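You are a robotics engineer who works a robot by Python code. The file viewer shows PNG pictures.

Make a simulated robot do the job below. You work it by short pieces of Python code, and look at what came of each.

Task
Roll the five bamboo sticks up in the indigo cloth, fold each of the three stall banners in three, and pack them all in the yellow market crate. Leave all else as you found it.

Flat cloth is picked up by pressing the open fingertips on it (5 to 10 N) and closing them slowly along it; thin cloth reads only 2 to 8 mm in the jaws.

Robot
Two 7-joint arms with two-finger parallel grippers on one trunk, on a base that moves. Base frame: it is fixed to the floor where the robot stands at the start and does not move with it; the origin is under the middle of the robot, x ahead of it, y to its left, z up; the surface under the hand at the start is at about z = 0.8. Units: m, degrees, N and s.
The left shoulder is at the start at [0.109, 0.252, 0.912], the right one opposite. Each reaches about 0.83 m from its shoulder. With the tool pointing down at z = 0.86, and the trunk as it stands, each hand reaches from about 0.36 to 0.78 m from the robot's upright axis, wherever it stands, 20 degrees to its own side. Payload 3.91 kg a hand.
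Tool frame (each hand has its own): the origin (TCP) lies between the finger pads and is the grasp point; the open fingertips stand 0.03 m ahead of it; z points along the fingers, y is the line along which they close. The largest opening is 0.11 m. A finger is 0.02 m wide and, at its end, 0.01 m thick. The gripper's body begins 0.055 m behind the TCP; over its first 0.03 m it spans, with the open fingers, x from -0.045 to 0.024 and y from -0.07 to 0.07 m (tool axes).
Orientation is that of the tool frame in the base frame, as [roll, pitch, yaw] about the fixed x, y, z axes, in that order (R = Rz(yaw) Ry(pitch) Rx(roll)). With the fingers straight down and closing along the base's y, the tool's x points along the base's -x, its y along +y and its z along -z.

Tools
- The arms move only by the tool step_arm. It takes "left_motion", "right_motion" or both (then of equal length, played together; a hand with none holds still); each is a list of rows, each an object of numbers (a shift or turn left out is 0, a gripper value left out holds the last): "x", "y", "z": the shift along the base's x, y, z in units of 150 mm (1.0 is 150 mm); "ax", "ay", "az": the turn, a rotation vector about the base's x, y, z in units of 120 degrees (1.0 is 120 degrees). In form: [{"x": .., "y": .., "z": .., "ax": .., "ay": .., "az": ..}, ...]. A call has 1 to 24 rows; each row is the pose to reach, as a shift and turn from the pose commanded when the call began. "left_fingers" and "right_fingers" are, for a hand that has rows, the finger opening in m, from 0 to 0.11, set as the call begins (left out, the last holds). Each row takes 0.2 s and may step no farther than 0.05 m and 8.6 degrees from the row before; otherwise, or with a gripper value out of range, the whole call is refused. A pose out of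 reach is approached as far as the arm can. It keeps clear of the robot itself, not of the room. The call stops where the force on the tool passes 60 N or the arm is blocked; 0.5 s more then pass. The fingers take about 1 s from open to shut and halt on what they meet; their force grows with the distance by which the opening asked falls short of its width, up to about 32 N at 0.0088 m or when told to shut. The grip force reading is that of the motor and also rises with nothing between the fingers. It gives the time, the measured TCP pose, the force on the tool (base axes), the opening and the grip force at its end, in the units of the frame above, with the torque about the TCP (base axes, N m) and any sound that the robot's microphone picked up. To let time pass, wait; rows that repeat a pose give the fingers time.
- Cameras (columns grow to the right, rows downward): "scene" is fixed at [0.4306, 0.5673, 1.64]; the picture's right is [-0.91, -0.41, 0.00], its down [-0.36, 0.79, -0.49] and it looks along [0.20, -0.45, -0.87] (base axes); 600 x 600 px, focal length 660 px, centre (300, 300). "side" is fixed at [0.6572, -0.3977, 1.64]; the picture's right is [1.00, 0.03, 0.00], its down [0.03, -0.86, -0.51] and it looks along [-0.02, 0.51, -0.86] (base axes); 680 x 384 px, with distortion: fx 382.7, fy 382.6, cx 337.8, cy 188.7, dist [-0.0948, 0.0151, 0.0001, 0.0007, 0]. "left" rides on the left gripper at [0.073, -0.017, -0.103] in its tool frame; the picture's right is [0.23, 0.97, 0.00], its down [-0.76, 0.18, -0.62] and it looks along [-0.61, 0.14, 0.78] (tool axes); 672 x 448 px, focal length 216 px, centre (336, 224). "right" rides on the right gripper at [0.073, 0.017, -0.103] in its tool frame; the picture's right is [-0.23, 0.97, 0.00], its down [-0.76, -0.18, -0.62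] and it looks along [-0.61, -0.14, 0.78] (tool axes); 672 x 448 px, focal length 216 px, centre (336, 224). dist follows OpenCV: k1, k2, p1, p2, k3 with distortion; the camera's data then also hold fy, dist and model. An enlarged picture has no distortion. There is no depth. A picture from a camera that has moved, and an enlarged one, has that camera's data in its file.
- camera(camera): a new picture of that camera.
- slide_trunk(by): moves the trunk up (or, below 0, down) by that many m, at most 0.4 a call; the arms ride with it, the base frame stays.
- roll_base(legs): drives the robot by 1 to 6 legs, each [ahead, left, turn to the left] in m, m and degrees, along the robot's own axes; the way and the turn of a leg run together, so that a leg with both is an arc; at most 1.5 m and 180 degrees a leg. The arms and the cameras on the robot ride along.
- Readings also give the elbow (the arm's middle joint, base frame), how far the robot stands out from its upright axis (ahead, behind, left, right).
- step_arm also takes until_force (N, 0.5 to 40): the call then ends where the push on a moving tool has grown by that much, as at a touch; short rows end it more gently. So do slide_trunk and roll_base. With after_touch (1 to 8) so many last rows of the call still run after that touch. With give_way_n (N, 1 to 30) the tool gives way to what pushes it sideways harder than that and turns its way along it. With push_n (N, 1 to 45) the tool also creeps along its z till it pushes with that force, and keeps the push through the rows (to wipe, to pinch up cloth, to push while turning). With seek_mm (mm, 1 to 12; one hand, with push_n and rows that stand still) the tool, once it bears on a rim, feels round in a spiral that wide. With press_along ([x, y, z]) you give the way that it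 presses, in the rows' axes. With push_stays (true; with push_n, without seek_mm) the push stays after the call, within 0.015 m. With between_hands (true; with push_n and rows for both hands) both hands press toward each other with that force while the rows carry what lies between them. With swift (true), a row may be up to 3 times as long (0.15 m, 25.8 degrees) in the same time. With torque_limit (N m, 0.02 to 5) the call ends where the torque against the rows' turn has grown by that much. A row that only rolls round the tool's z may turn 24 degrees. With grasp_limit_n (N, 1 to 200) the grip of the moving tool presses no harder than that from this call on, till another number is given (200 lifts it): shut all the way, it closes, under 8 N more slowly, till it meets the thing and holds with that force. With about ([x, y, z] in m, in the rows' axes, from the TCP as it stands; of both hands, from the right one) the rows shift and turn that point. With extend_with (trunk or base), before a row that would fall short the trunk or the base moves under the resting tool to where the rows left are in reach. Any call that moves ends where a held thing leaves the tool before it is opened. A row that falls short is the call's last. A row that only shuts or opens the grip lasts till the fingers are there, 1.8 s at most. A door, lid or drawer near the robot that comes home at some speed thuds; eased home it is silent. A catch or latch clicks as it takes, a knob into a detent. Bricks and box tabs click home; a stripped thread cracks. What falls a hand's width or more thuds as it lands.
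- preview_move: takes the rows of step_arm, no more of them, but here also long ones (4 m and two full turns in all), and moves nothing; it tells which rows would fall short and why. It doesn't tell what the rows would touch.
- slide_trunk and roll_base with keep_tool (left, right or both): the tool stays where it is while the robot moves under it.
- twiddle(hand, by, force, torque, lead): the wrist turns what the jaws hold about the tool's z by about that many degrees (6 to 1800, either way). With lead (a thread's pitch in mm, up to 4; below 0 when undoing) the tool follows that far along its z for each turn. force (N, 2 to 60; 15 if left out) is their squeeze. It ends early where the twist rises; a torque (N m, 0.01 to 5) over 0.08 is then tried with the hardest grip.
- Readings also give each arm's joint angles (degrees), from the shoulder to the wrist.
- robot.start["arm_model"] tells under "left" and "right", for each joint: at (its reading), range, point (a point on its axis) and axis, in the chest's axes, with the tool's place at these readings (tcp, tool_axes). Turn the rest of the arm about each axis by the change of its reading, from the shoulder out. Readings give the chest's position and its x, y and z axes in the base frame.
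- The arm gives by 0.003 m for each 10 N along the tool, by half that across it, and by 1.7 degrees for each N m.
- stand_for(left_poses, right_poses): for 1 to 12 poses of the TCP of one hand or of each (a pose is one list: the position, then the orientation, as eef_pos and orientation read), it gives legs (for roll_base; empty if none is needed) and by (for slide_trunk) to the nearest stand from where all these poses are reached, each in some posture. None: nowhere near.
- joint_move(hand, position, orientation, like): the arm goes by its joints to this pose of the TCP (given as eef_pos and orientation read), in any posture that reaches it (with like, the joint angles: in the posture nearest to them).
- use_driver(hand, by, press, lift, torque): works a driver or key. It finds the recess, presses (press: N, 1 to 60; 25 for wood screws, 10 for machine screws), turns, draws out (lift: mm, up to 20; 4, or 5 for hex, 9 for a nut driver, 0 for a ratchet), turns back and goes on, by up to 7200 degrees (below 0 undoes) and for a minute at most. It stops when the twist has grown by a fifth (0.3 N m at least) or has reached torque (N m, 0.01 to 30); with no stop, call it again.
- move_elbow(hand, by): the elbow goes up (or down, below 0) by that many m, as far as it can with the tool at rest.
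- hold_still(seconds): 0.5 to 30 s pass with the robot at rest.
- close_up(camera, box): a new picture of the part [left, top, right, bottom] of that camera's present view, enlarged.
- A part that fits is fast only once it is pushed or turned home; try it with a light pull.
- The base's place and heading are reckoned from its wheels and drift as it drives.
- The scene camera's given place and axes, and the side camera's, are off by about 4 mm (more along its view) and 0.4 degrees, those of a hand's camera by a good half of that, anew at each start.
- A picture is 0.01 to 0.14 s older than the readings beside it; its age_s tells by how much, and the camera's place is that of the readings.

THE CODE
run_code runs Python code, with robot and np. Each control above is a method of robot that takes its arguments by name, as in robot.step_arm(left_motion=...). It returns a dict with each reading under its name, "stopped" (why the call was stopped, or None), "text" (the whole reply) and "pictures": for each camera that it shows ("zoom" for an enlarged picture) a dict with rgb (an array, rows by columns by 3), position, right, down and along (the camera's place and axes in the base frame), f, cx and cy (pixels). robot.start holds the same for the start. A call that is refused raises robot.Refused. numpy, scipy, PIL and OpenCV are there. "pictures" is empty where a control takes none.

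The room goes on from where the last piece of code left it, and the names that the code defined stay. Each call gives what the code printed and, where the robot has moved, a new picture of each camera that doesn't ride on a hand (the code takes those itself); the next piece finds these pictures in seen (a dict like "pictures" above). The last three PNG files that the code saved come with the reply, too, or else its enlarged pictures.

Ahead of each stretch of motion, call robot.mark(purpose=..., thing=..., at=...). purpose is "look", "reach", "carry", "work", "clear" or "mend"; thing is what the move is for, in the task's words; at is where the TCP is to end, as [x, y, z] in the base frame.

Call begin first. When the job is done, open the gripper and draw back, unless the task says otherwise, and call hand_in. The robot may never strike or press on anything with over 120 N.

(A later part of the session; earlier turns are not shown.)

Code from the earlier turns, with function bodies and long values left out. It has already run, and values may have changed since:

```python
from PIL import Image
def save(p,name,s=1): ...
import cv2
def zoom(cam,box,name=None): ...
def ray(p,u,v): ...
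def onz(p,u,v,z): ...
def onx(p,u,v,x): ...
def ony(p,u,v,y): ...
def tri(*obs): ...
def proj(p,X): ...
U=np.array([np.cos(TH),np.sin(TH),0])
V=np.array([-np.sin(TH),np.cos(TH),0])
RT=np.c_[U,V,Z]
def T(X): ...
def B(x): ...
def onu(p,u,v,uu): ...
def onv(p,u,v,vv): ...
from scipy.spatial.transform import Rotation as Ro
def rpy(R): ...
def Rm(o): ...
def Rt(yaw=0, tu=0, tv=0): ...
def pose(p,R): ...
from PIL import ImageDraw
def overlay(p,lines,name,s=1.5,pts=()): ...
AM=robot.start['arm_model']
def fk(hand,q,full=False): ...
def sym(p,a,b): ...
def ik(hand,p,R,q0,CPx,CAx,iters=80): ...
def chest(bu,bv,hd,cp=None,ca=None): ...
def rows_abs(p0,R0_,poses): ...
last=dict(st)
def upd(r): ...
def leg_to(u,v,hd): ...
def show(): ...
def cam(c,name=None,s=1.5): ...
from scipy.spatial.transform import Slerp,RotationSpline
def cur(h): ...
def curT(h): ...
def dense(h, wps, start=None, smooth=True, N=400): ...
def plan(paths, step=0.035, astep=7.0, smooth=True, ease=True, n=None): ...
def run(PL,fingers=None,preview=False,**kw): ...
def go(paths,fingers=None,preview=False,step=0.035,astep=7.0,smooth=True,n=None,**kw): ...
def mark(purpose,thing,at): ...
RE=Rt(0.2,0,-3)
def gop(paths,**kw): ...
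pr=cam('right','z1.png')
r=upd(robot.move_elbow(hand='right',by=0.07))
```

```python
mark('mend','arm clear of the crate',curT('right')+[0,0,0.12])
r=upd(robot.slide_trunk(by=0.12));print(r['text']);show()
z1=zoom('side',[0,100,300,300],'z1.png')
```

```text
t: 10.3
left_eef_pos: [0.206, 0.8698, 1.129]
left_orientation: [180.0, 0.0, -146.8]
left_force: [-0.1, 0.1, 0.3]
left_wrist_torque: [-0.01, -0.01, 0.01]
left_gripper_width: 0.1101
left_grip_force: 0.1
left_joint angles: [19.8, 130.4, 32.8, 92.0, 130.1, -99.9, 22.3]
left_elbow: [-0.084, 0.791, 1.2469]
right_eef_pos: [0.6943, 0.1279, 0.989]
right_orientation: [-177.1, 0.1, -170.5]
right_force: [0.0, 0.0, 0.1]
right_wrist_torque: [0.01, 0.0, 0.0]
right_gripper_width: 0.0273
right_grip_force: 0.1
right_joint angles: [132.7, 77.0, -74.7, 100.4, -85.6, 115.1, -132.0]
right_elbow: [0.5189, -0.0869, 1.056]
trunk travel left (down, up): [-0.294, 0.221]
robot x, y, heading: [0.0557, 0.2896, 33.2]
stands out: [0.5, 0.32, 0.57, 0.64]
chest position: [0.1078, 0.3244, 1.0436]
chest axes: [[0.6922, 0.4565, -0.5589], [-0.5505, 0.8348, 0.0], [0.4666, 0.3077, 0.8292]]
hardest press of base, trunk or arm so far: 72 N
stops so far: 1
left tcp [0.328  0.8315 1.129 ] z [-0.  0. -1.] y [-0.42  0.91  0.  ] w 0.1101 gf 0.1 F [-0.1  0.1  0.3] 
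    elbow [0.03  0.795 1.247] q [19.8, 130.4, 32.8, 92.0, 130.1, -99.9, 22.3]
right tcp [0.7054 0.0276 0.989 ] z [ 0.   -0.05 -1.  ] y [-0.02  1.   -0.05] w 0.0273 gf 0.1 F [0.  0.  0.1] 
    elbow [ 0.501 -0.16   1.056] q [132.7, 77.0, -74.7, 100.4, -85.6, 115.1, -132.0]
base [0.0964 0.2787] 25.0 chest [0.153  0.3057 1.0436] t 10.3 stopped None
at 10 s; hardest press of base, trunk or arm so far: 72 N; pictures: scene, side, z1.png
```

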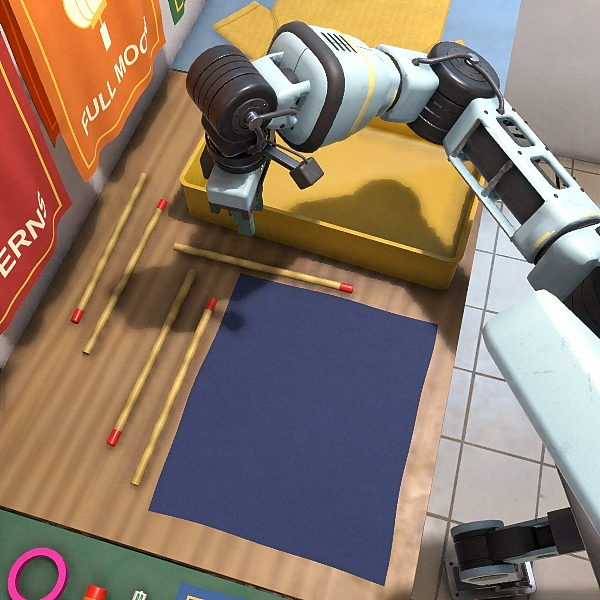

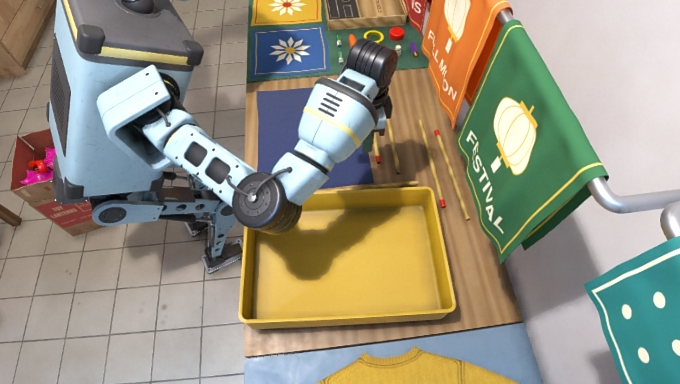

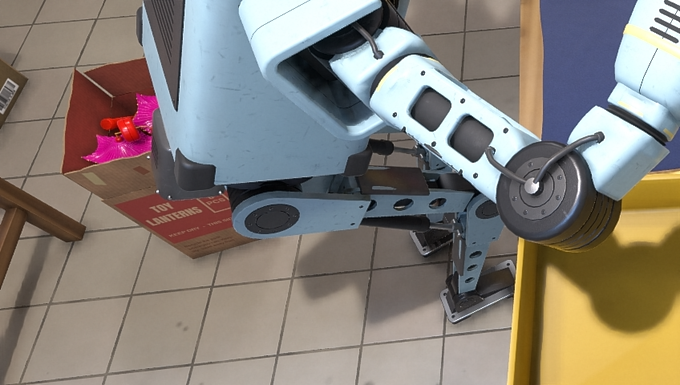

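```python
S=seen['scene'];D=seen['side']
for k,a in {'fl':(179,187),'fr':(247,59),'nr':(501,120),'nl':(463,265)}.items(): print('rim scene',k,T(onz(S,*a,0.878)))
CR=np.array([[0.849,-0.052],[0.838,-0.335],[0.412,-0.318],[0.423,-0.033]])
def rimpts():
    return np.array([np.r_[CR[i]+(CR[(i+1)%4]-CR[i])*t,0.878] for i in range(4) for t in np.linspace(0,1,25)])
BANN=[(-0.34,0.40)]
def chestnow(): return np.array(last['chest position']),np.array(last['chest axes']).T
def spheres(h,q,cp,ca):
    p,R,pts,ax=fk(h,q);W=T(pts@ca.T+cp);tp=T(ca@p+cp);Rw=RT.T@ca@R
    sh,el,wr=W[1],W[3],W[5];out=[]
    for t in np.linspace(0,1,7): out.append(('upper',sh+(el-sh)*t,0.058))
    out.append(('elbow',el,0.07))
    for t in np.linspace(0.2,0.8,5): out.append(('fore',el+(wr-el)*t,0.062))
    out.append(('wrist',wr,0.058))
    out.append(('cam',tp+Rw@[0.073,0.017 if h=='right' else -0.017,-0.108],0.025))
    return out,el,wr
def clear(h,q,cp,ca):
    sp,el,wr=spheres(h,q,cp,ca);RP=rimpts();res={}
    def put(k,d,n):
        if k not in res or d<res[k][0]: res[k]=(round(float(d),3),n)
    for n,c,r in sp:
        put('crate',np.linalg.norm(RP-c,axis=1).min()-r,n)
        put('table',np.hypot(max(0.40-c[0],0),max(c[2]-0.8,0))-r,n)
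        put('wall',1.003-c[0]-r,n)
        for v0,v1 in BANN: put('banner',np.linalg.norm([max(0.83-c[0],c[0]-0.88,0),max(v0-c[1],c[1]-v1,0),max(1.11-c[2],c[2]-1.37,0)])-r,n)
        put('rail',np.linalg.norm([c[0]-0.857,max(-0.36-c[1],c[1]-0.42,0),c[2]-1.345])-r-0.012,n)
    return res,el,wr
def sim(h,poses,q=None,cpca=None,verbose=True):
    cp,ca=chestnow() if cpca is None else cpca
    q=np.array(last[h+'_joint angles']) if q is None else q;worst={};emax=0;lim=999
    rg=np.array(AM[h]['range'])
    for p,R in poses:
        q,e=ik(h,p,R,q,cp,ca,60);emax=max(emax,e)
        res,el,wr=clear(h,q,cp,ca)
        m=np.minimum(q-rg[:,0],rg[:,1]-q)
        if m.min()<lim: lim=m.min();jl=m.argmin()+1
        for k,v in res.items():
            if k not in worst or v[0]<worst[k][0]: worst[k]=v
    if verbose: print(' sim',h,'err',round(emax,4),'lim',round(lim),'j',jl,'q',q.round(0),'elbow',el.round(3),worst)
    return q,worst,emax
def line(a,b,n=8):
    sl=Slerp([0,1],Ro.from_matrix(np.array([a[1],b[1]])))
    return [(B(np.array(a[0])+(np.array(b[0])-np.array(a[0]))*t),sl(t).as_matrix()) for t in np.linspace(0,1,n+1)[1:]]
print('check vs. what happened')
sim('right',line(([0.6751,0.1181,0.9472],Rt(9,0,-3)),([0.7044,0.0274,0.871],Rt(1,0,-3))),q=np.array([168.8,67.1,-97.1,104.8,-68.8,115.5,-123.3]),cpca=chest(0.0964,0.2787,25))
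print('next')
seq=[(curT('right'),cur('right')[1]),([0.708,0.002,0.833],RE),([0.69,0.06,0.90],Rt(-15)),([0.512,0.2,0.835],Rt(-90)),([0.6,0.2,0.87],Rt(-90)),([0.76,0.216,0.833],Rt(-90)),([0.526,0.2,0.845],Rt(-90)),([0.807,0.177,0.833],Rt(-90)),([0.54,0.2,0.845],Rt(-90)),([0.897,0.067,0.833],Rt(-90,5)),([0.554,0.2,0.845],Rt(-90)),([0.941,0.026,0.833],Rt(-88,10))]
q=None
for a,b in zip(seq,seq[1:]):
    print(b[0]);q,_,_=sim('right',line(a,b),q)
```

```text
rim scene fl [ 0.8505 -0.0493  0.878 ]
rim scene fr [ 0.8404 -0.3359  0.878 ]
rim scene nr [ 0.4138 -0.3145  0.878 ]
rim scene nl [ 0.4279 -0.0298  0.878 ]
check vs. what happened
 sim right err 0.0034 lim 1 j 1 q [ 166.   81. -104.  105.  -81.  111. -131.] elbow [ 0.5   -0.168  0.955] {'crate': (0.002, 'upper'), 'table': (0.073, 'upper'), 'wall': (0.241, 'wrist'), 'banner': (0.077, 'wrist'), 'rail': (0.212, 'wrist')}
next
[0.708, 0.002, 0.833]
 sim right err 0.0 lim 3 j 6 q [ 118.   84.  -85.  105.  -93.   91. -135.] elbow [ 0.471 -0.186  1.028] {'crate': (0.066, 'cam'), 'table': (0.115, 'cam'), 'wall': (0.237, 'wrist'), 'banner': (0.066, 'wrist'), 'rail': (0.17, 'wrist')}
[0.69, 0.06, 0.9]
 sim right err 0.0 lim 16 j 6 q [ 124.   80.  -80.  109.  -87.   99. -110.] elbow [ 0.491 -0.17   1.038] {'crate': (0.079, 'cam'), 'table': (0.123, 'cam'), 'wall': (0.239, 'wrist'), 'banner': (0.082, 'wrist'), 'rail': (0.235, 'wrist')}
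[0.512, 0.2, 0.835]
 sim right err 0.0 lim 1 j 4 q [118.  65. -85. 143. -92.  92.  12.] elbow [ 0.549 -0.106  1.018] {'crate': (0.08, 'fore'), 'table': (0.118, 'cam'), 'wall': (0.277, 'wrist'), 'banner': (0.107, 'wrist'), 'rail': (0.254, 'wrist')}
[0.6, 0.2, 0.87]
 sim right err 0.0 lim 3 j 4 q [122.  65. -83. 126. -87.  95.  -3.] elbow [ 0.551 -0.103  1.031] {'crate': (0.082, 'fore'), 'table': (0.122, 'cam'), 'wall': (0.345, 'wrist'), 'banner': (0.177, 'wrist'), 'rail': (0.314, 'wrist')}
[0.76, 0.216, 0.833]
 sim right err 0.0 lim 20 j 6 q [120.  52. -85.  88. -93.  91. -29.] elbow [ 0.585 -0.038  1.017] {'crate': (0.069, 'elbow'), 'table': (0.116, 'cam'), 'wall': (0.185, 'wrist'), 'banner': (0.054, 'wrist'), 'rail': (0.266, 'wrist')}
[0.526, 0.2, 0.845]
 sim right err 0.0 lim 4 j 4 q [119.  65. -84. 140. -90.  93.  10.] elbow [ 0.548 -0.107  1.022] {'crate': (0.07, 'elbow'), 'table': (0.118, 'cam'), 'wall': (0.214, 'wrist'), 'banner': (0.073, 'wrist'), 'rail': (0.275, 'wrist')}
[0.807, 0.177, 0.833]
 sim right err 0.0 lim 10 j 4 q [120.  52. -85.  77. -93.  91. -40.] elbow [ 0.586 -0.038  1.018] {'crate': (0.07, 'elbow'), 'table': (0.116, 'cam'), 'wall': (0.138, 'wrist'), 'banner': (0.032, 'wrist'), 'rail': (0.256, 'wrist')}
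[0.54, 0.2, 0.845]
 sim right err 0.0 lim 6 j 4 q [119.  66. -84. 138. -90.  93.   7.] elbow [ 0.548 -0.108  1.021] {'crate': (0.072, 'elbow'), 'table': (0.118, 'cam'), 'wall': (0.171, 'wrist'), 'banner': (0.044, 'wrist'), 'rail': (0.261, 'wrist')}
[0.897, 0.067, 0.833]
 sim right err 0.0001 lim 13 j 4 q [120.  51. -84.  50. -96.  86. -66.] elbow [ 0.588 -0.032  1.02 ] {'crate': (0.072, 'elbow'), 'table': (0.117, 'cam'), 'wall': (0.065, 'wrist'), 'banner': (0.027, 'fore'), 'rail': (0.251, 'fore')}
[0.554, 0.2, 0.845]
 sim right err 0.0001 lim 9 j 4 q [119.  66. -84. 135. -90.  93.   4.] elbow [ 0.548 -0.108  1.021] {'crate': (0.075, 'elbow'), 'table': (0.119, 'cam'), 'wall': (0.105, 'wrist'), 'banner': (0.028, 'wrist'), 'rail': (0.252, 'wrist')}
[0.941, 0.026, 0.833]
 sim right err 0.0002 lim 16 j 4 q [121.  44. -83.  28. -97.  80. -83.] elbow [0.6   0.006 1.021] {'crate': (0.073, 'elbow'), 'table': (0.117, 'cam'), 'wall': (0.037, 'wrist'), 'banner': (0.028, 'wrist'), 'rail': (0.251, 'fore')}
at 10 s; hardest press of base, trunk or arm so far: 72 N; pictures: none, as the robot has not moved
```

```python
def gop(paths,minc=0.012,allow=(),fingers=None,dry=False,**kw):
    k={a:kw.pop(a) for a in('step','astep','smooth','n') if a in kw}
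    PL=plan(paths,**k)
    for h in PL:
        q,w,e=sim(h,PL[h])
        bad=[a for a,v in w.items() if v[0]<minc and a not in allow]
        if bad and not dry: raise RuntimeError('clearance '+str(bad))
    r=run(PL,preview=True)
    if dry: return r
    if 'every row is in reach' not in r['text']: raise RuntimeError('not in reach')
    return run(PL,fingers,**kw)
mark('reach','bamboo stick',[0.708,0.002,0.833])
gop({'right':[([0.707,0.008,0.90],RE),([0.708,0.002,0.848],RE)]})
show()
pr=cam('right','z1.png')
```

```text
sim right err 0.0 lim 2 j 6 q [ 119.   84.  -84.  105.  -92.   94. -135.] elbow [ 0.471 -0.186  1.03 ] {'crate': (0.077, 'cam'), 'table': (0.13, 'cam'), 'wall': (0.237, 'wrist'), 'banner': (0.066, 'wrist'), 'rail': (0.168, 'wrist')}
preview 6 every row is in reach
right joints allow a turn about the tool's z of: [300.0, -30.0]
hardest press of base, trunk or arm so far: 72 N
stops so far: 1
left tcp [0.3274 0.8314 1.1298] z [ 0.  0. -1.] y [-0.42  0.91  0.  ] w 0.1101 gf 0.2 F [-0.  -0.1  0. ] 
    elbow [0.03  0.795 1.247] q [19.9, 130.4, 32.9, 92.0, 130.1, -99.9, 22.3]
right tcp [0.7076 0.0018 0.8484] z [-0.   -0.05 -1.  ] y [-0.    1.   -0.05] w 0.0273 gf 0.1 F [ 0.2 -0.1  0.2] 
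    elbow [ 0.471 -0.186  1.029] q [116.4, 84.4, -80.8, 104.6, -92.2, 93.9, -135.0]
base [0.0963 0.2787] 25.0 chest [0.1527 0.3055 1.0436] t 11.9 stopped None
at 12 s; hardest press of base, trunk or arm so far: 72 N; pictures: scene, side, z1.png
```

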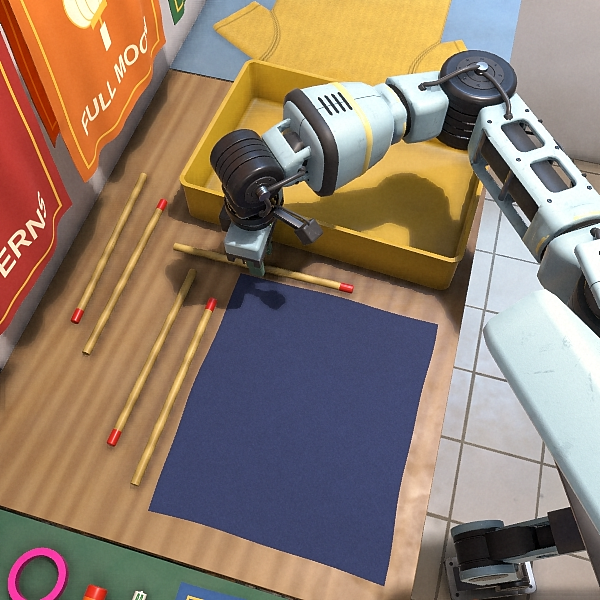

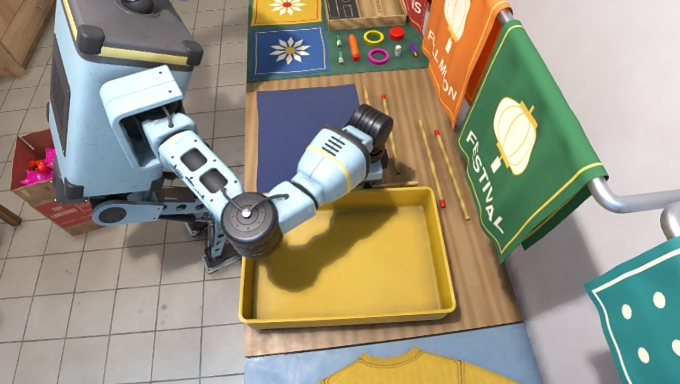

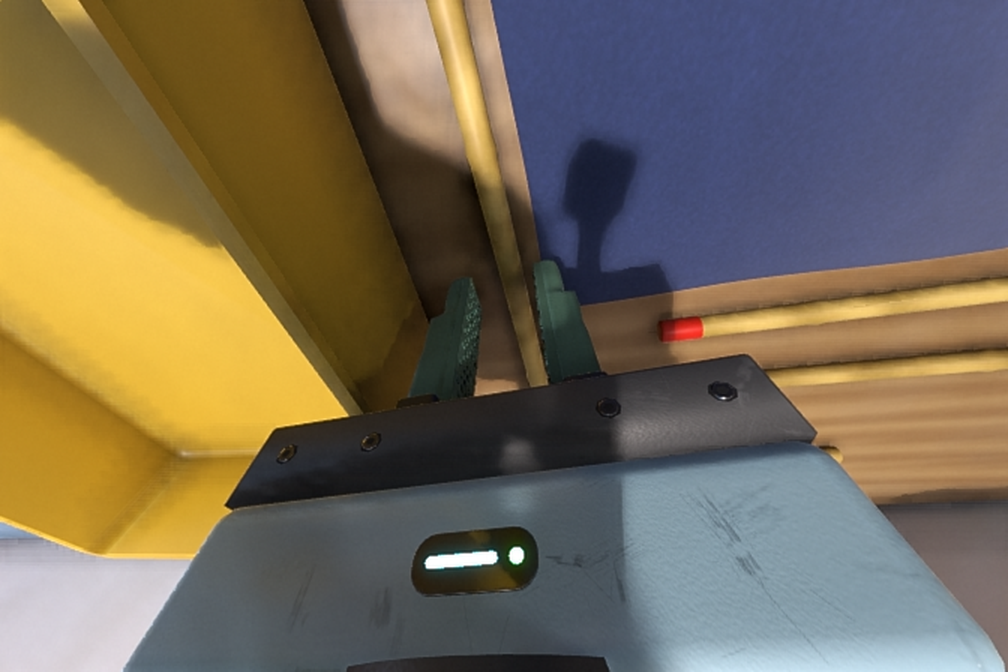

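```python
for a in [(445,0),(512,270),(538,383)]: print(T(onz(pr,a[0]/1.5,a[1]/1.5,0.806)))
p,R=cur('right')
print('tips',[proj(pr,p+R@[0.01,s*0.0136,0.03])*1.5 for s in(-1,1)])
def row(d=(0,0,0)):
    d=B(d)/0.15;return dict(x=float(d[0]),y=float(d[1]),z=float(d[2]))
def step(**kw):
    r=upd(robot.step_arm(**kw))
    extra=[l for l in r['text'].split('\n') if not any(l.startswith(x) for x in('t:','left_','right_','trunk tr','robot x','stands','chest','hardest','stops so','right joints allow','left joints allow'))]
    if extra: print(*extra,sep='\n')
    return r
r=step(right_motion=[row([0,0,-0.005*i]) for i in range(1,6)],until_force=3)
show()
```

```text
[0.611 0.002 0.806]
[0.707  0.0032 0.806 ]
[0.7892 0.003  0.806 ]
tips [array([471.0275, 271.6348]), array([530.1656, 259.0254])]
stopped in row 5 (right hand): the force on the tool changed by as much as was asked; the commanded pose now lies on the row's line, as far along as the tool got
left tcp [0.3271 0.8314 1.1298] z [ 0.  0. -1.] y [-0.42  0.91  0.  ] w 0.1101 gf 0.1 F [0.  0.1 0.1] 
    elbow [0.03  0.795 1.247] q [19.9, 130.4, 32.9, 92.0, 130.1, -99.9, 22.3]
right tcp [0.7077 0.0022 0.8341] z [-0.   -0.05 -1.  ] y [-0.    1.   -0.05] w 0.0273 gf 0.2 F [ 0.3 -0.2  0.9] 
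    elbow [ 0.471 -0.186  1.027] q [114.5, 84.4, -81.4, 104.6, -92.9, 91.5, -134.9]
base [0.0964 0.2787] 25.0 chest [0.1525 0.3057 1.0436] t 13.4 stopped stopped in row 5 (right hand): the force on the tool changed by as much as was asked; the commanded pose now lies on the row's line, as far along as the tool got
at 13 s; hardest press of base, trunk or arm so far: 72 N; pictures: scene, side
```

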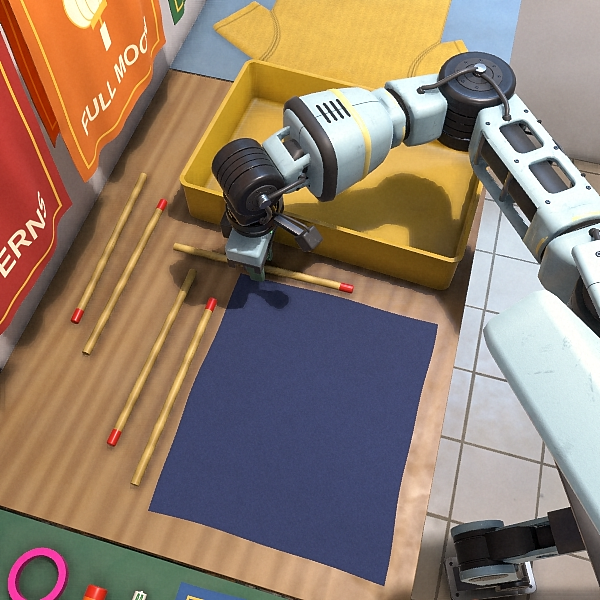

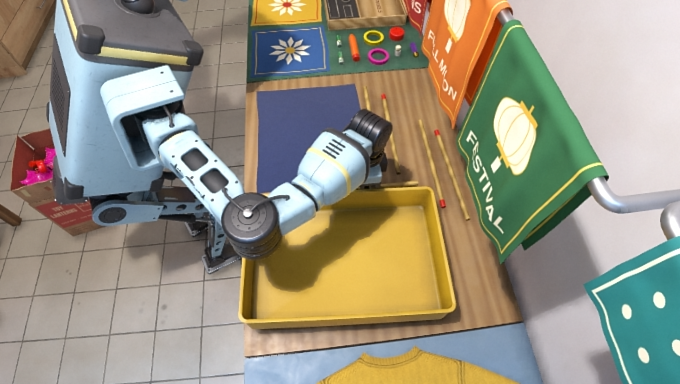

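```python
r=step(right_motion=[row([0,0.0005,0.0012])]*3,right_fingers=0.0,grasp_limit_n=15)
show()
pr=cam('right','z1.png')
```

```text
left tcp [0.3274 0.8313 1.1299] z [ 0.  0. -1.] y [-0.42  0.91  0.  ] w 0.1101 gf 0.2 F [-0.1  0.1  0.1] 
    elbow [0.03  0.795 1.247] q [19.9, 130.4, 32.9, 92.0, 130.1, -99.9, 22.3]
right tcp [0.7075 0.0023 0.8348] z [-0.   -0.05 -1.  ] y [-0.    1.   -0.05] w 0.012 gf 10.6 F [ 0.1 -0.2  0. ] 
    elbow [ 0.471 -0.186  1.027] q [114.6, 84.4, -81.3, 104.6, -92.9, 91.7, -134.9]
base [0.0963 0.2787] 25.0 chest [0.1526 0.3056 1.0436] t 14.5 stopped None
at 14 s; hardest press of base, trunk or arm so far: 72 N; pictures: scene, side, z1.png
```

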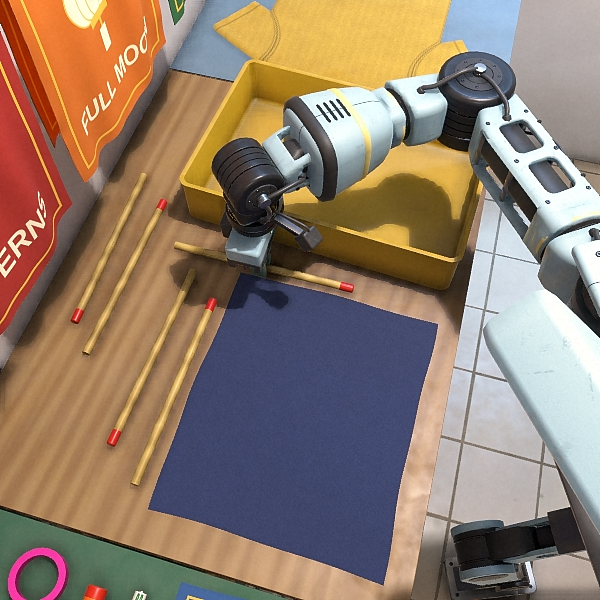

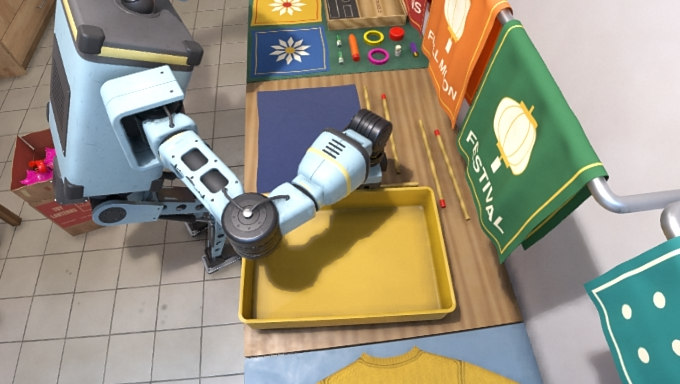

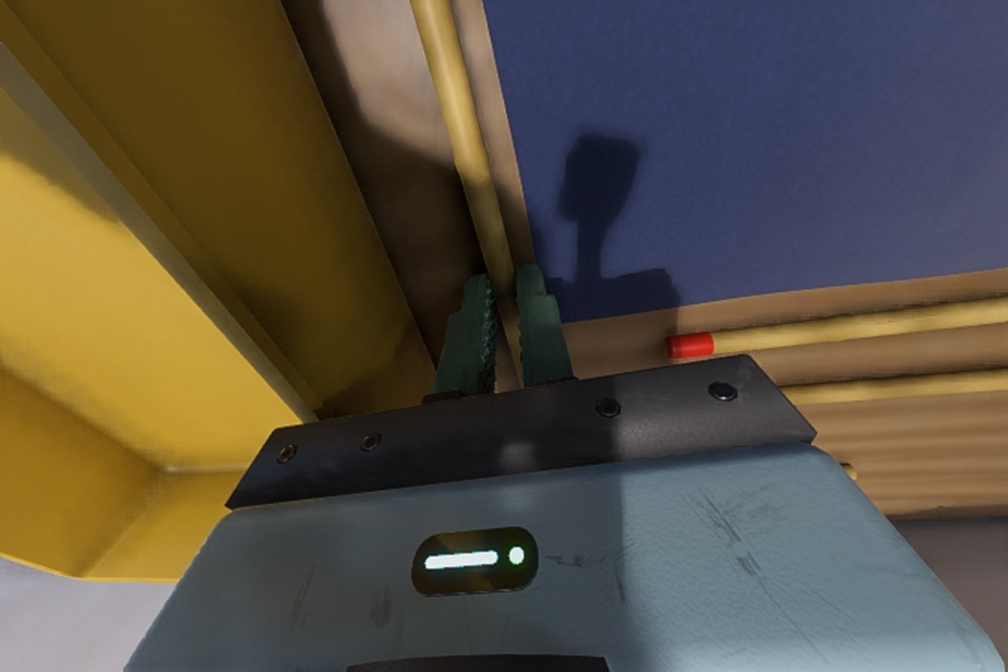

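```python
mark('carry','bamboo stick onto the indigo cloth',[0.518,0.198,0.836])
gop({'right':[([0.703,0.022,0.865],Rt(0,0,-2)),([0.63,0.135,0.875],Rt(-38)),([0.53,0.195,0.864],Rt(-82)),([0.518,0.198,0.845],Rt(-90))]},astep=8)
show()
pr=cam('right','z1.png')
```

```text
sim right err 0.0 lim 2 j 4 q [116.  66. -81. 142. -90.  94.  11.] elbow [ 0.547 -0.109  1.016] {'crate': (0.08, 'fore'), 'table': (0.128, 'cam'), 'wall': (0.239, 'wrist'), 'banner': (0.083, 'wrist'), 'rail': (0.258, 'wrist')}
preview 14 every row is in reach
right joints allow a turn about the tool's z of: [160.0, -180.0]
hardest press of base, trunk or arm so far: 72 N
stops so far: 1
left tcp [0.3273 0.8313 1.13  ] z [ 0.  0. -1.] y [-0.42  0.91  0.  ] w 0.1101 gf 0.0 F [-0.1 -0.1  0.1] 
    elbow [0.03  0.794 1.247] q [19.9, 130.4, 32.9, 91.9, 130.1, -100.0, 22.3]
right tcp [0.518  0.1977 0.8448] z [-0. -0. -1.] y [ 1.  0. -0.] w 0.0117 gf 12.6 F [-0.  -0.2  0. ] 
    elbow [ 0.547 -0.109  1.015] q [116.5, 65.6, -81.0, 141.6, -90.1, 93.7, 10.8]
base [0.0963 0.2787] 25.0 chest [0.153  0.3057 1.0429] t 17.8 stopped None
at 18 s; hardest press of base, trunk or arm so far: 72 N; pictures: scene, side, z1.png
```

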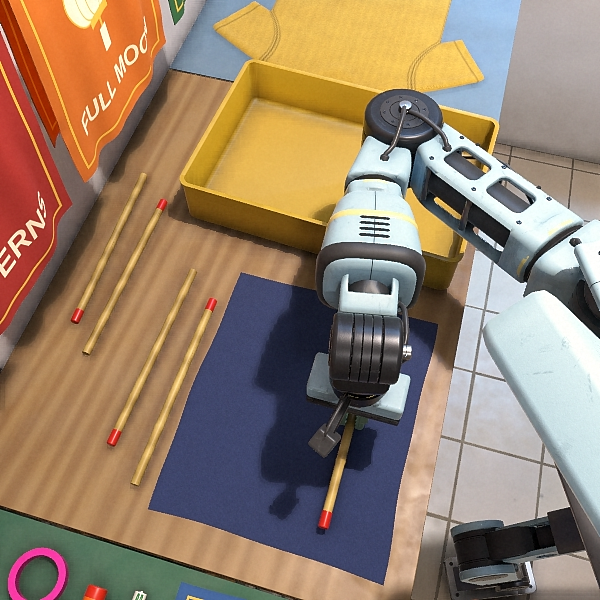

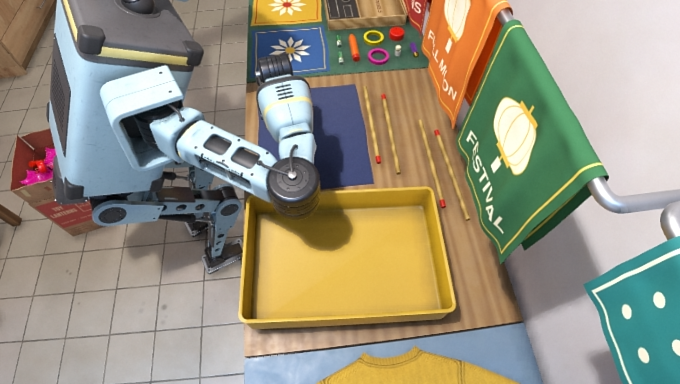

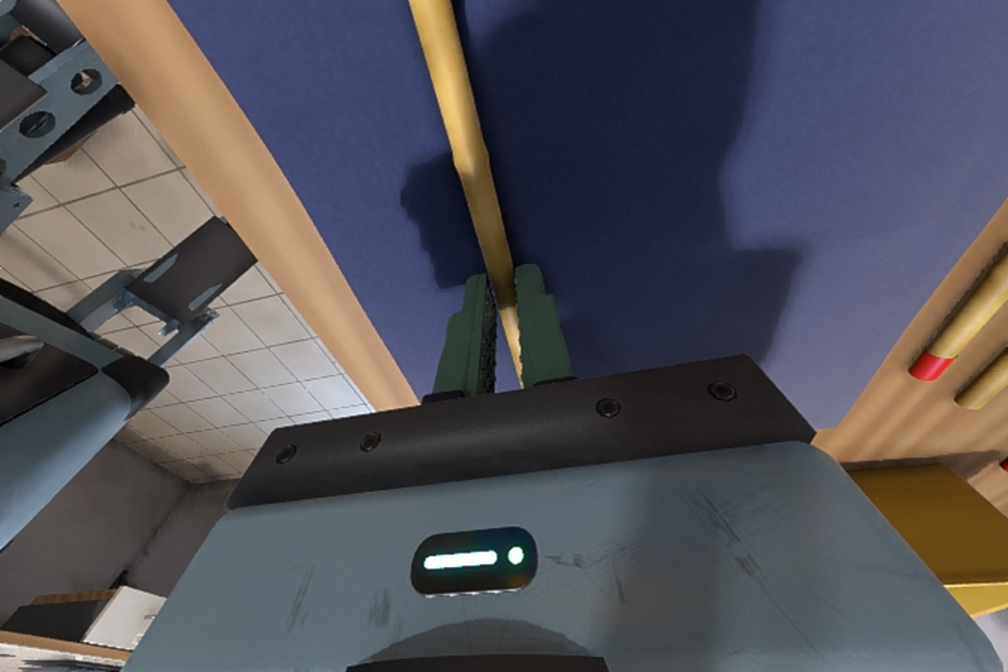

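```python
S=seen['scene']
print('red end',T(onz(S,324,527,0.816)),'corners',[T(onz(S,*a,0.8)) for a in[(149,509),(385,583),(241,273),(438,323)]])
print('edge',[T(onz(pr,a[0]/1.5,a[1]/1.5,0.803)) for a in[(168,0),(300,200),(415,400)]])
r=step(right_motion=[row([0,0,-0.004*i]) for i in range(1,5)],until_force=2)
show()
```

```text
red end [0.5221 0.344  0.816 ] corners [array([0.7364, 0.3803, 0.8   ]), array([0.437 , 0.3823, 0.8   ]), array([0.7368, 0.0221, 0.8   ]), array([0.4385, 0.0239, 0.8   ])]
edge [array([0.4354, 0.3124, 0.803 ]), array([0.4394, 0.2498, 0.803 ]), array([0.4367, 0.1169, 0.803 ])]
stopped in row 4 (right hand): the force on the tool changed by as much as was asked; the commanded pose now lies on the row's line, as far along as the tool got
left tcp [0.3273 0.8313 1.1299] z [ 0.  0. -1.] y [-0.42  0.91  0.  ] w 0.1101 gf 0.0 F [0. 0. 0.] 
    elbow [0.03  0.794 1.247] q [19.9, 130.4, 32.9, 91.9, 130.1, -100.0, 22.3]
right tcp [0.5178 0.1986 0.8352] z [-0.  0. -1.] y [ 1.   -0.01 -0.  ] w 0.0117 gf 12.8 F [ 0.3 -0.1  1. ] 
    elbow [ 0.547 -0.109  1.01 ] q [115.0, 65.6, -81.6, 141.5, -92.1, 92.8, 11.2]
base [0.0963 0.2787] 25.0 chest [0.153  0.3057 1.0429] t 19.2 stopped stopped in row 4 (right hand): the force on the tool changed by as much as was asked; the commanded pose now lies on the row's line, as far along as the tool got
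at 19 s; hardest press of base, trunk or arm so far: 72 N; pictures: scene, side
```

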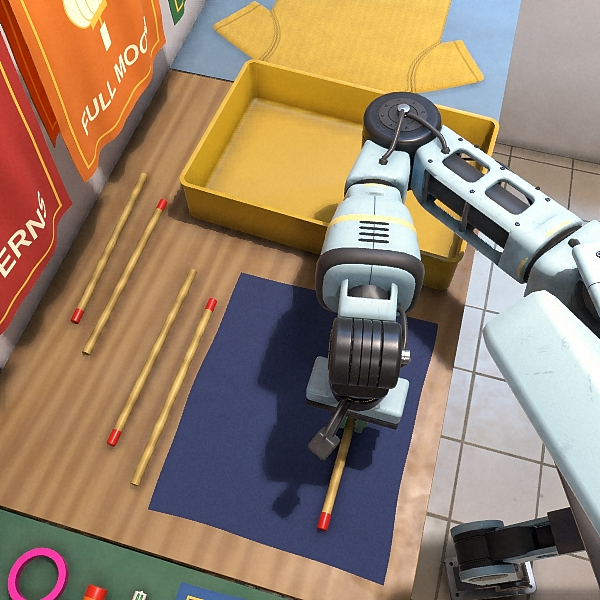

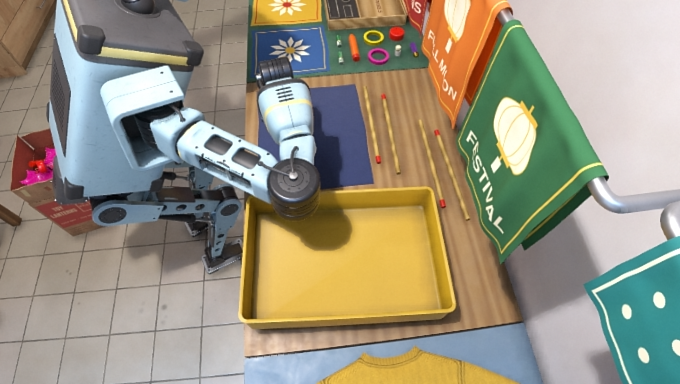

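```python
mark('clear','bamboo stick',[0.518,0.198,0.86])
step(right_motion=[row([0,0,0.001])],right_fingers=0.027)
mark('reach','bamboo stick',[0.7605,0.217,0.834])
gop({'right':[([0.522,0.199,0.86],Rt(-90)),([0.65,0.208,0.875],Rt(-90.5)),([0.755,0.217,0.864],Rt(-91)),([0.7605,0.217,0.85],Rt(-91))]},step=0.042)
show()
pr=cam('right','z1.png')
def stick_in_hand_view(p,z=0.809,ucen=None,half=0.018,vr=(-0.10,0.10)):
    # rectify on plane z and find the bright bamboo strip near ucen
    c=curT('right');us=np.arange(-half,half,0.0005)+(c[0] if ucen is None else ucen);out=[]
    img=np.asarray(p['rgb']).astype(float)
    return img
def rect(p,z,ur,vr,res=0.001):
    us=np.arange(ur[1],ur[0],-res);vs=np.arange(vr[1],vr[0],-res)
    UU,VV=np.meshgrid(us,vs,indexing='ij')
    X=UU[...,None]*U+VV[...,None]*V+np.array([0,0,z])-p['position']
    d=X@p['along'];x=X@p['right']/d;y=X@p['down']/d
    if p.get('dist') is not None:
        k1,k2,p1,p2,k3=p['dist'];r2=x*x+y*y;k=1+k1*r2+k2*r2*r2+k3*r2**3
        x,y=x*k+2*p1*x*y+p2*(r2+2*x*x),y*k+p1*(r2+2*y*y)+2*p2*x*y
    mx=(p['cx']+p['f']*x-0.5).astype(np.float32);my=(p['cy']+p.get('fy',p['f'])*y-0.5).astype(np.float32)
    mx[d<=0]=-1
    return cv2.remap(np.asarray(p['rgb']).astype(np.uint8),mx,my,cv2.INTER_CUBIC)
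def rectsave(p,z,ur,vr,name,res=0.0005,g=0.02):
    im=Image.fromarray(rect(p,z,ur,vr,res));d=ImageDraw.Draw(im,'RGBA')
    for u in np.arange(np.ceil(ur[0]/g)*g,ur[1],g):
        y=(ur[1]-u)/res;d.line([0,y,im.width,y],fill=(255,255,255,70));d.text((2,y-11),f'{u:.2f}',fill=(255,255,255,255))
    for v in np.arange(np.ceil(vr[0]/g)*g,vr[1],g):
        x=(vr[1]-v)/res;d.line([x,0,x,im.height],fill=(255,255,255,70));d.text((x+2,im.height-12),f'{v:.2f}',fill=(255,255,255,255))
    im.save(name)
rectsave(pr,0.809,(0.66,0.98),(-0.1,0.38),'z2.png')
```

```text
sim right err 0.0 lim 3 j 4 q [119.  52. -81.  88. -94.  95. -28.] elbow [ 0.586 -0.036  1.015] {'crate': (0.067, 'elbow'), 'table': (0.133, 'cam'), 'wall': (0.184, 'wrist'), 'banner': (0.038, 'wrist'), 'rail': (0.238, 'wrist')}
preview 8 every row is in reach
right joints allow a turn about the tool's z of: [200.0, -140.0]
hardest press of base, trunk or arm so far: 72 N
stops so far: 1
left tcp [0.3273 0.8312 1.13  ] z [ 0.  0. -1.] y [-0.42  0.91  0.  ] w 0.1101 gf 0.0 F [-0.  -0.1  0.1] 
    elbow [0.03  0.794 1.247] q [20.0, 130.5, 32.9, 91.9, 130.1, -100.0, 22.3]
right tcp [0.7604 0.2167 0.8499] z [-0.01 -0.01 -1.  ] y [ 1.   -0.01 -0.01] w 0.0267 gf 0.2 F [-0.1 -0.1  0.1] 
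    elbow [ 0.587 -0.035  1.012] q [117.7, 51.2, -79.2, 87.5, -94.1, 96.0, -28.3]
base [0.0963 0.2786] 25.0 chest [0.153  0.3056 1.0428] t 22.0 stopped None
at 22 s; hardest press of base, trunk or arm so far: 72 N; pictures: scene, side, z1.png, z2.png
```

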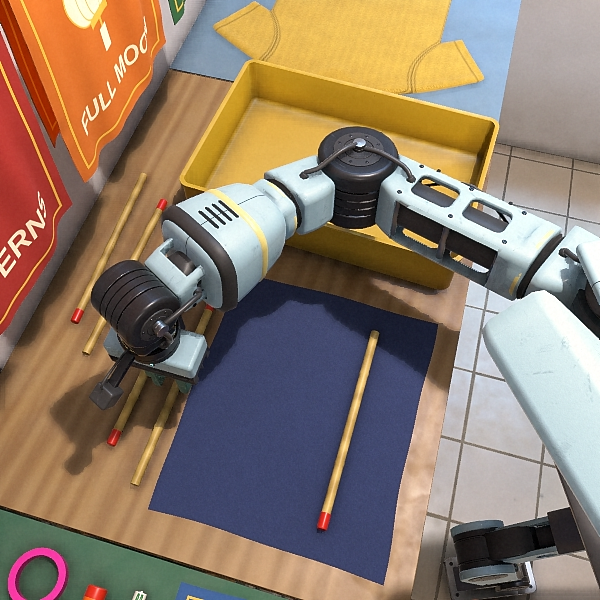

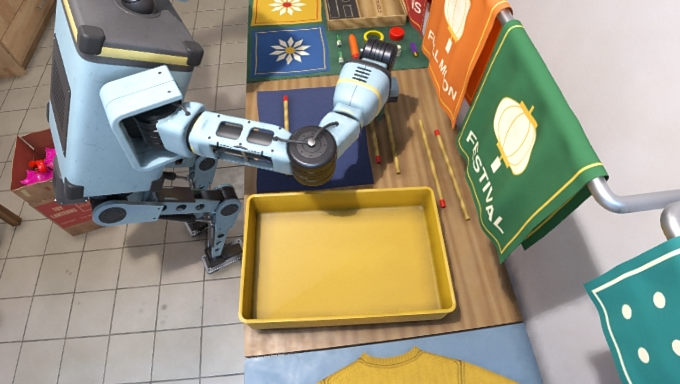

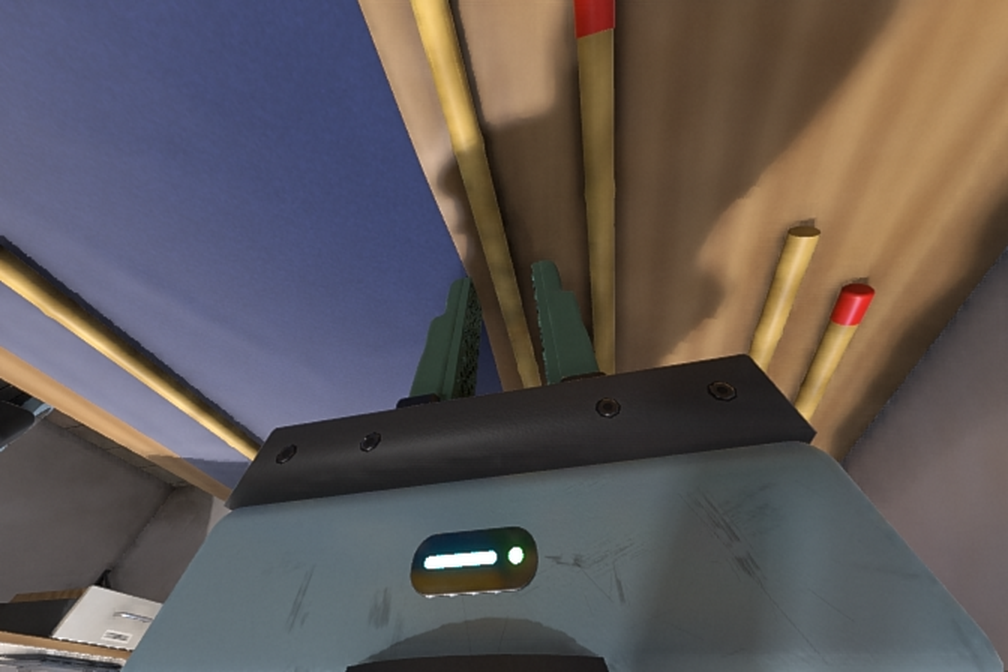

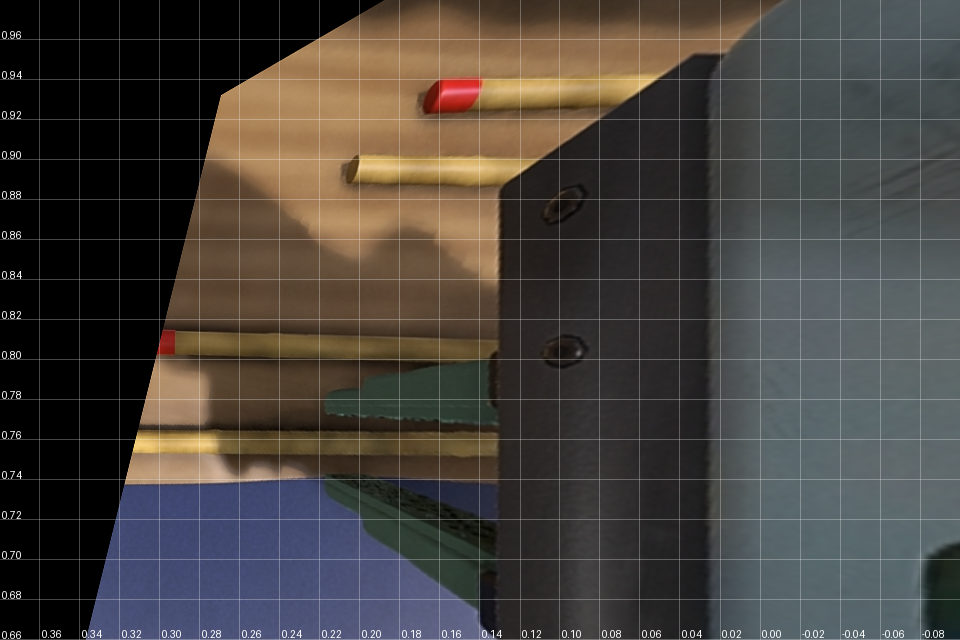

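```python
S=seen['scene']
print('E now',T(onz(S,323,528,0.807)),T(onz(S,375,332,0.807)))
gop({'right':[([0.7585,0.217,0.836],Rt(-90.5))]},n=2)
step(right_motion=[row()],right_fingers=0.0,grasp_limit_n=15)
show()
assert 0.009<last['right_gripper_width']<0.015
mark('carry','bamboo stick onto the indigo cloth',[0.533,0.198,0.848])
gop({'right':[([0.75,0.216,0.86],Rt(-90.5)),([0.64,0.207,0.868],Rt(-90.2)),([0.545,0.199,0.858],Rt(-90)),([0.533,0.198,0.849],Rt(-90))]},step=0.04)
show()
pr=cam('right','z1.png')
```

```text
E now [0.5232 0.3438 0.807 ] [0.5219 0.0667 0.807 ]
 sim right err 0.0001 lim 20 j 6 q [116.  52. -80.  88. -95.  94. -28.] elbow [ 0.585 -0.038  1.006] {'crate': (0.058, 'elbow'), 'table': (0.119, 'cam'), 'wall': (0.185, 'wrist'), 'banner': (0.046, 'wrist'), 'rail': (0.257, 'wrist')}
preview 2 every row is in reach
right joints allow a turn about the tool's z of: [200.0, -140.0]
hardest press of base, trunk or arm so far: 72 N
stops so far: 1
left tcp [0.3274 0.8313 1.1299] z [ 0.  0. -1.] y [-0.42  0.91  0.  ] w 0.1101 gf 0.1 F [ 0.1 -0.1  0.2] 
    elbow [0.03  0.795 1.248] q [19.9, 130.4, 32.9, 92.0, 130.1, -99.9, 22.3]
right tcp [0.7593 0.2173 0.8356] z [ 0. -0. -1.] y [ 1.   -0.01  0.  ] w 0.0117 gf 13.1 F [ 0.1 -0.1  0.2] 
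    elbow [ 0.586 -0.038  1.01 ] q [117.1, 51.6, -81.0, 88.3, -94.6, 93.4, -28.1]
base [0.0963 0.2787] 25.0 chest [0.1528 0.3056 1.0435] t 24.3 stopped None
 sim right err 0.0 lim 5 j 4 q [116.  66. -80. 139. -90.  94.   8.] elbow [ 0.547 -0.109  1.015] {'crate': (0.069, 'elbow'), 'table': (0.132, 'cam'), 'wall': (0.192, 'wrist'), 'banner': (0.042, 'wrist'), 'rail': (0.247, 'wrist')}
preview 8 every row is in reach
right joints allow a turn about the tool's z of: [160.0, -180.0]
hardest press of base, trunk or arm so far: 72 N
stops so far: 1
left tcp [0.3274 0.8313 1.13  ] z [ 0.  0. -1.] y [-0.42  0.91  0.  ] w 0.1101 gf 0.0 F [-0.  -0.1  0.2] 
    elbow [0.03  0.794 1.246] q [20.0, 130.5, 32.9, 91.8, 130.2, -100.1, 22.3]
right tcp [0.5327 0.1979 0.8497] z [ 0.  0. -1.] y [ 1. -0.  0.] w 0.0117 gf 12.9 F [-0.  -0.1  0.3] 
    elbow [ 0.546 -0.11   1.014] q [116.0, 65.9, -79.1, 139.1, -89.6, 94.6, 8.3]
base [0.0964 0.2787] 25.0 chest [0.1531 0.3056 1.0419] t 26.4 stopped None
at 26 s; hardest press of base, trunk or arm so far: 72 N; pictures: scene, side, z1.png
```

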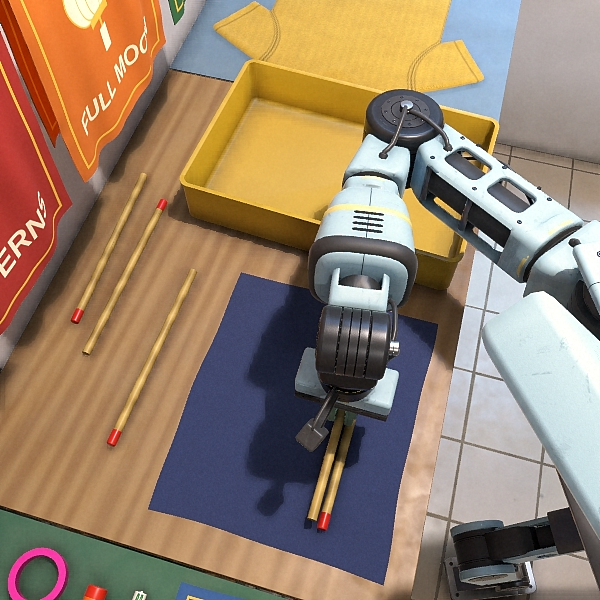

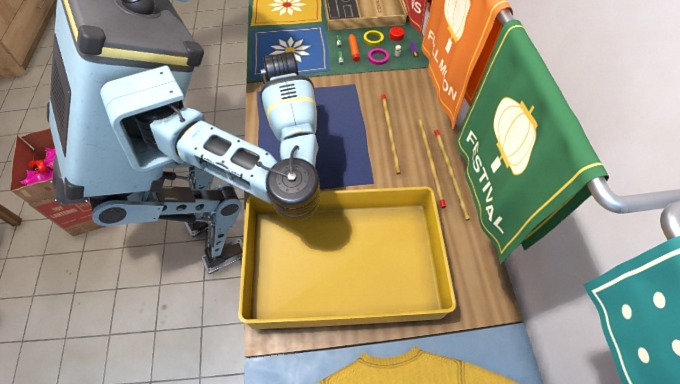

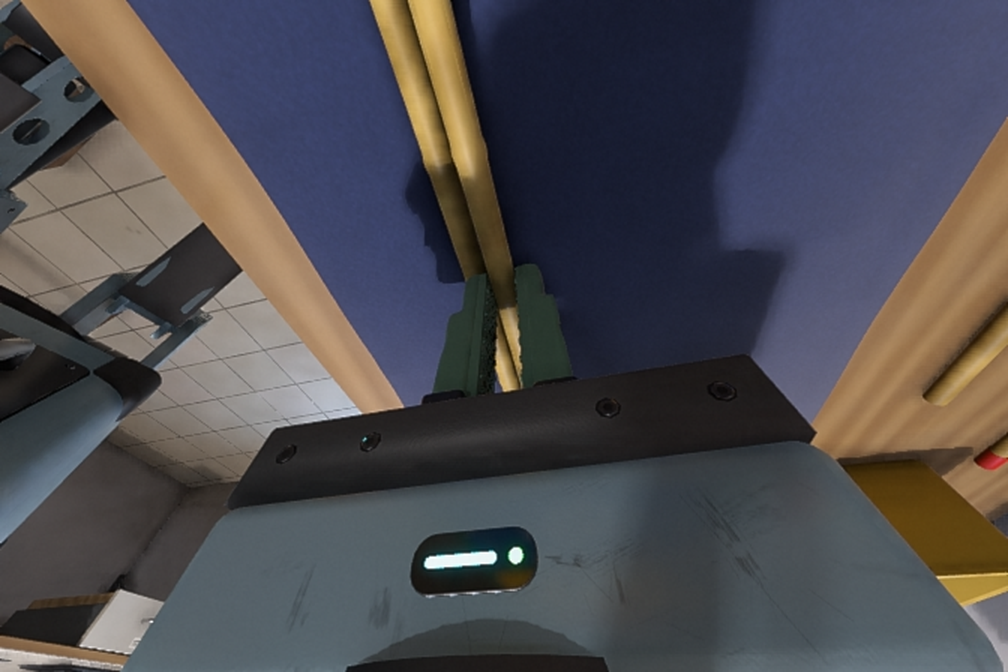

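```python
mark('clear','bamboo stick',[0.533,0.198,0.848])
step(right_motion=[row([0,0,-0.0015])],right_fingers=0.027)
mark('reach','bamboo stick',[0.806,0.177,0.8355])
gop({'right':[([0.56,0.196,0.862],Rt(-90)),([0.70,0.186,0.868],Rt(-90.7)),([0.798,0.178,0.86],Rt(-91.3)),([0.806,0.177,0.849],Rt(-91.3))]},step=0.042)
show()
pr=cam('right')
rectsave(pr,0.809,(0.66,0.98),(-0.1,0.38),'z2.png')
```

```text
sim right err 0.0 lim 9 j 4 q [119.  52. -80.  77. -95.  95. -39.] elbow [ 0.586 -0.038  1.014] {'crate': (0.066, 'elbow'), 'table': (0.132, 'cam'), 'wall': (0.139, 'wrist'), 'banner': (0.012, 'wrist'), 'rail': (0.231, 'wrist')}
preview 8 every row is in reach
right joints allow a turn about the tool's z of: [210.0, -130.0]
hardest press of base, trunk or arm so far: 72 N
stops so far: 1
left tcp [0.3273 0.8313 1.13  ] z [ 0.  0. -1.] y [-0.42  0.91  0.  ] w 0.1101 gf 0.2 F [-0.1  0.   0.1] 
    elbow [0.03  0.794 1.247] q [19.9, 130.4, 32.9, 91.9, 130.1, -100.0, 22.3]
right tcp [0.8062 0.1775 0.8494] z [-0. -0. -1.] y [ 1.   -0.02 -0.  ] w 0.0267 gf 0.1 F [-0.2 -0.2  0.2] 
    elbow [ 0.586 -0.037  1.017] q [119.1, 51.6, -80.7, 76.7, -94.2, 94.7, -39.1]
base [0.0963 0.2786] 25.0 chest [0.1529 0.3056 1.0431] t 29.3 stopped None
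at 29 s; hardest press of base, trunk or arm so far: 72 N; pictures: scene, side, z2.png
```

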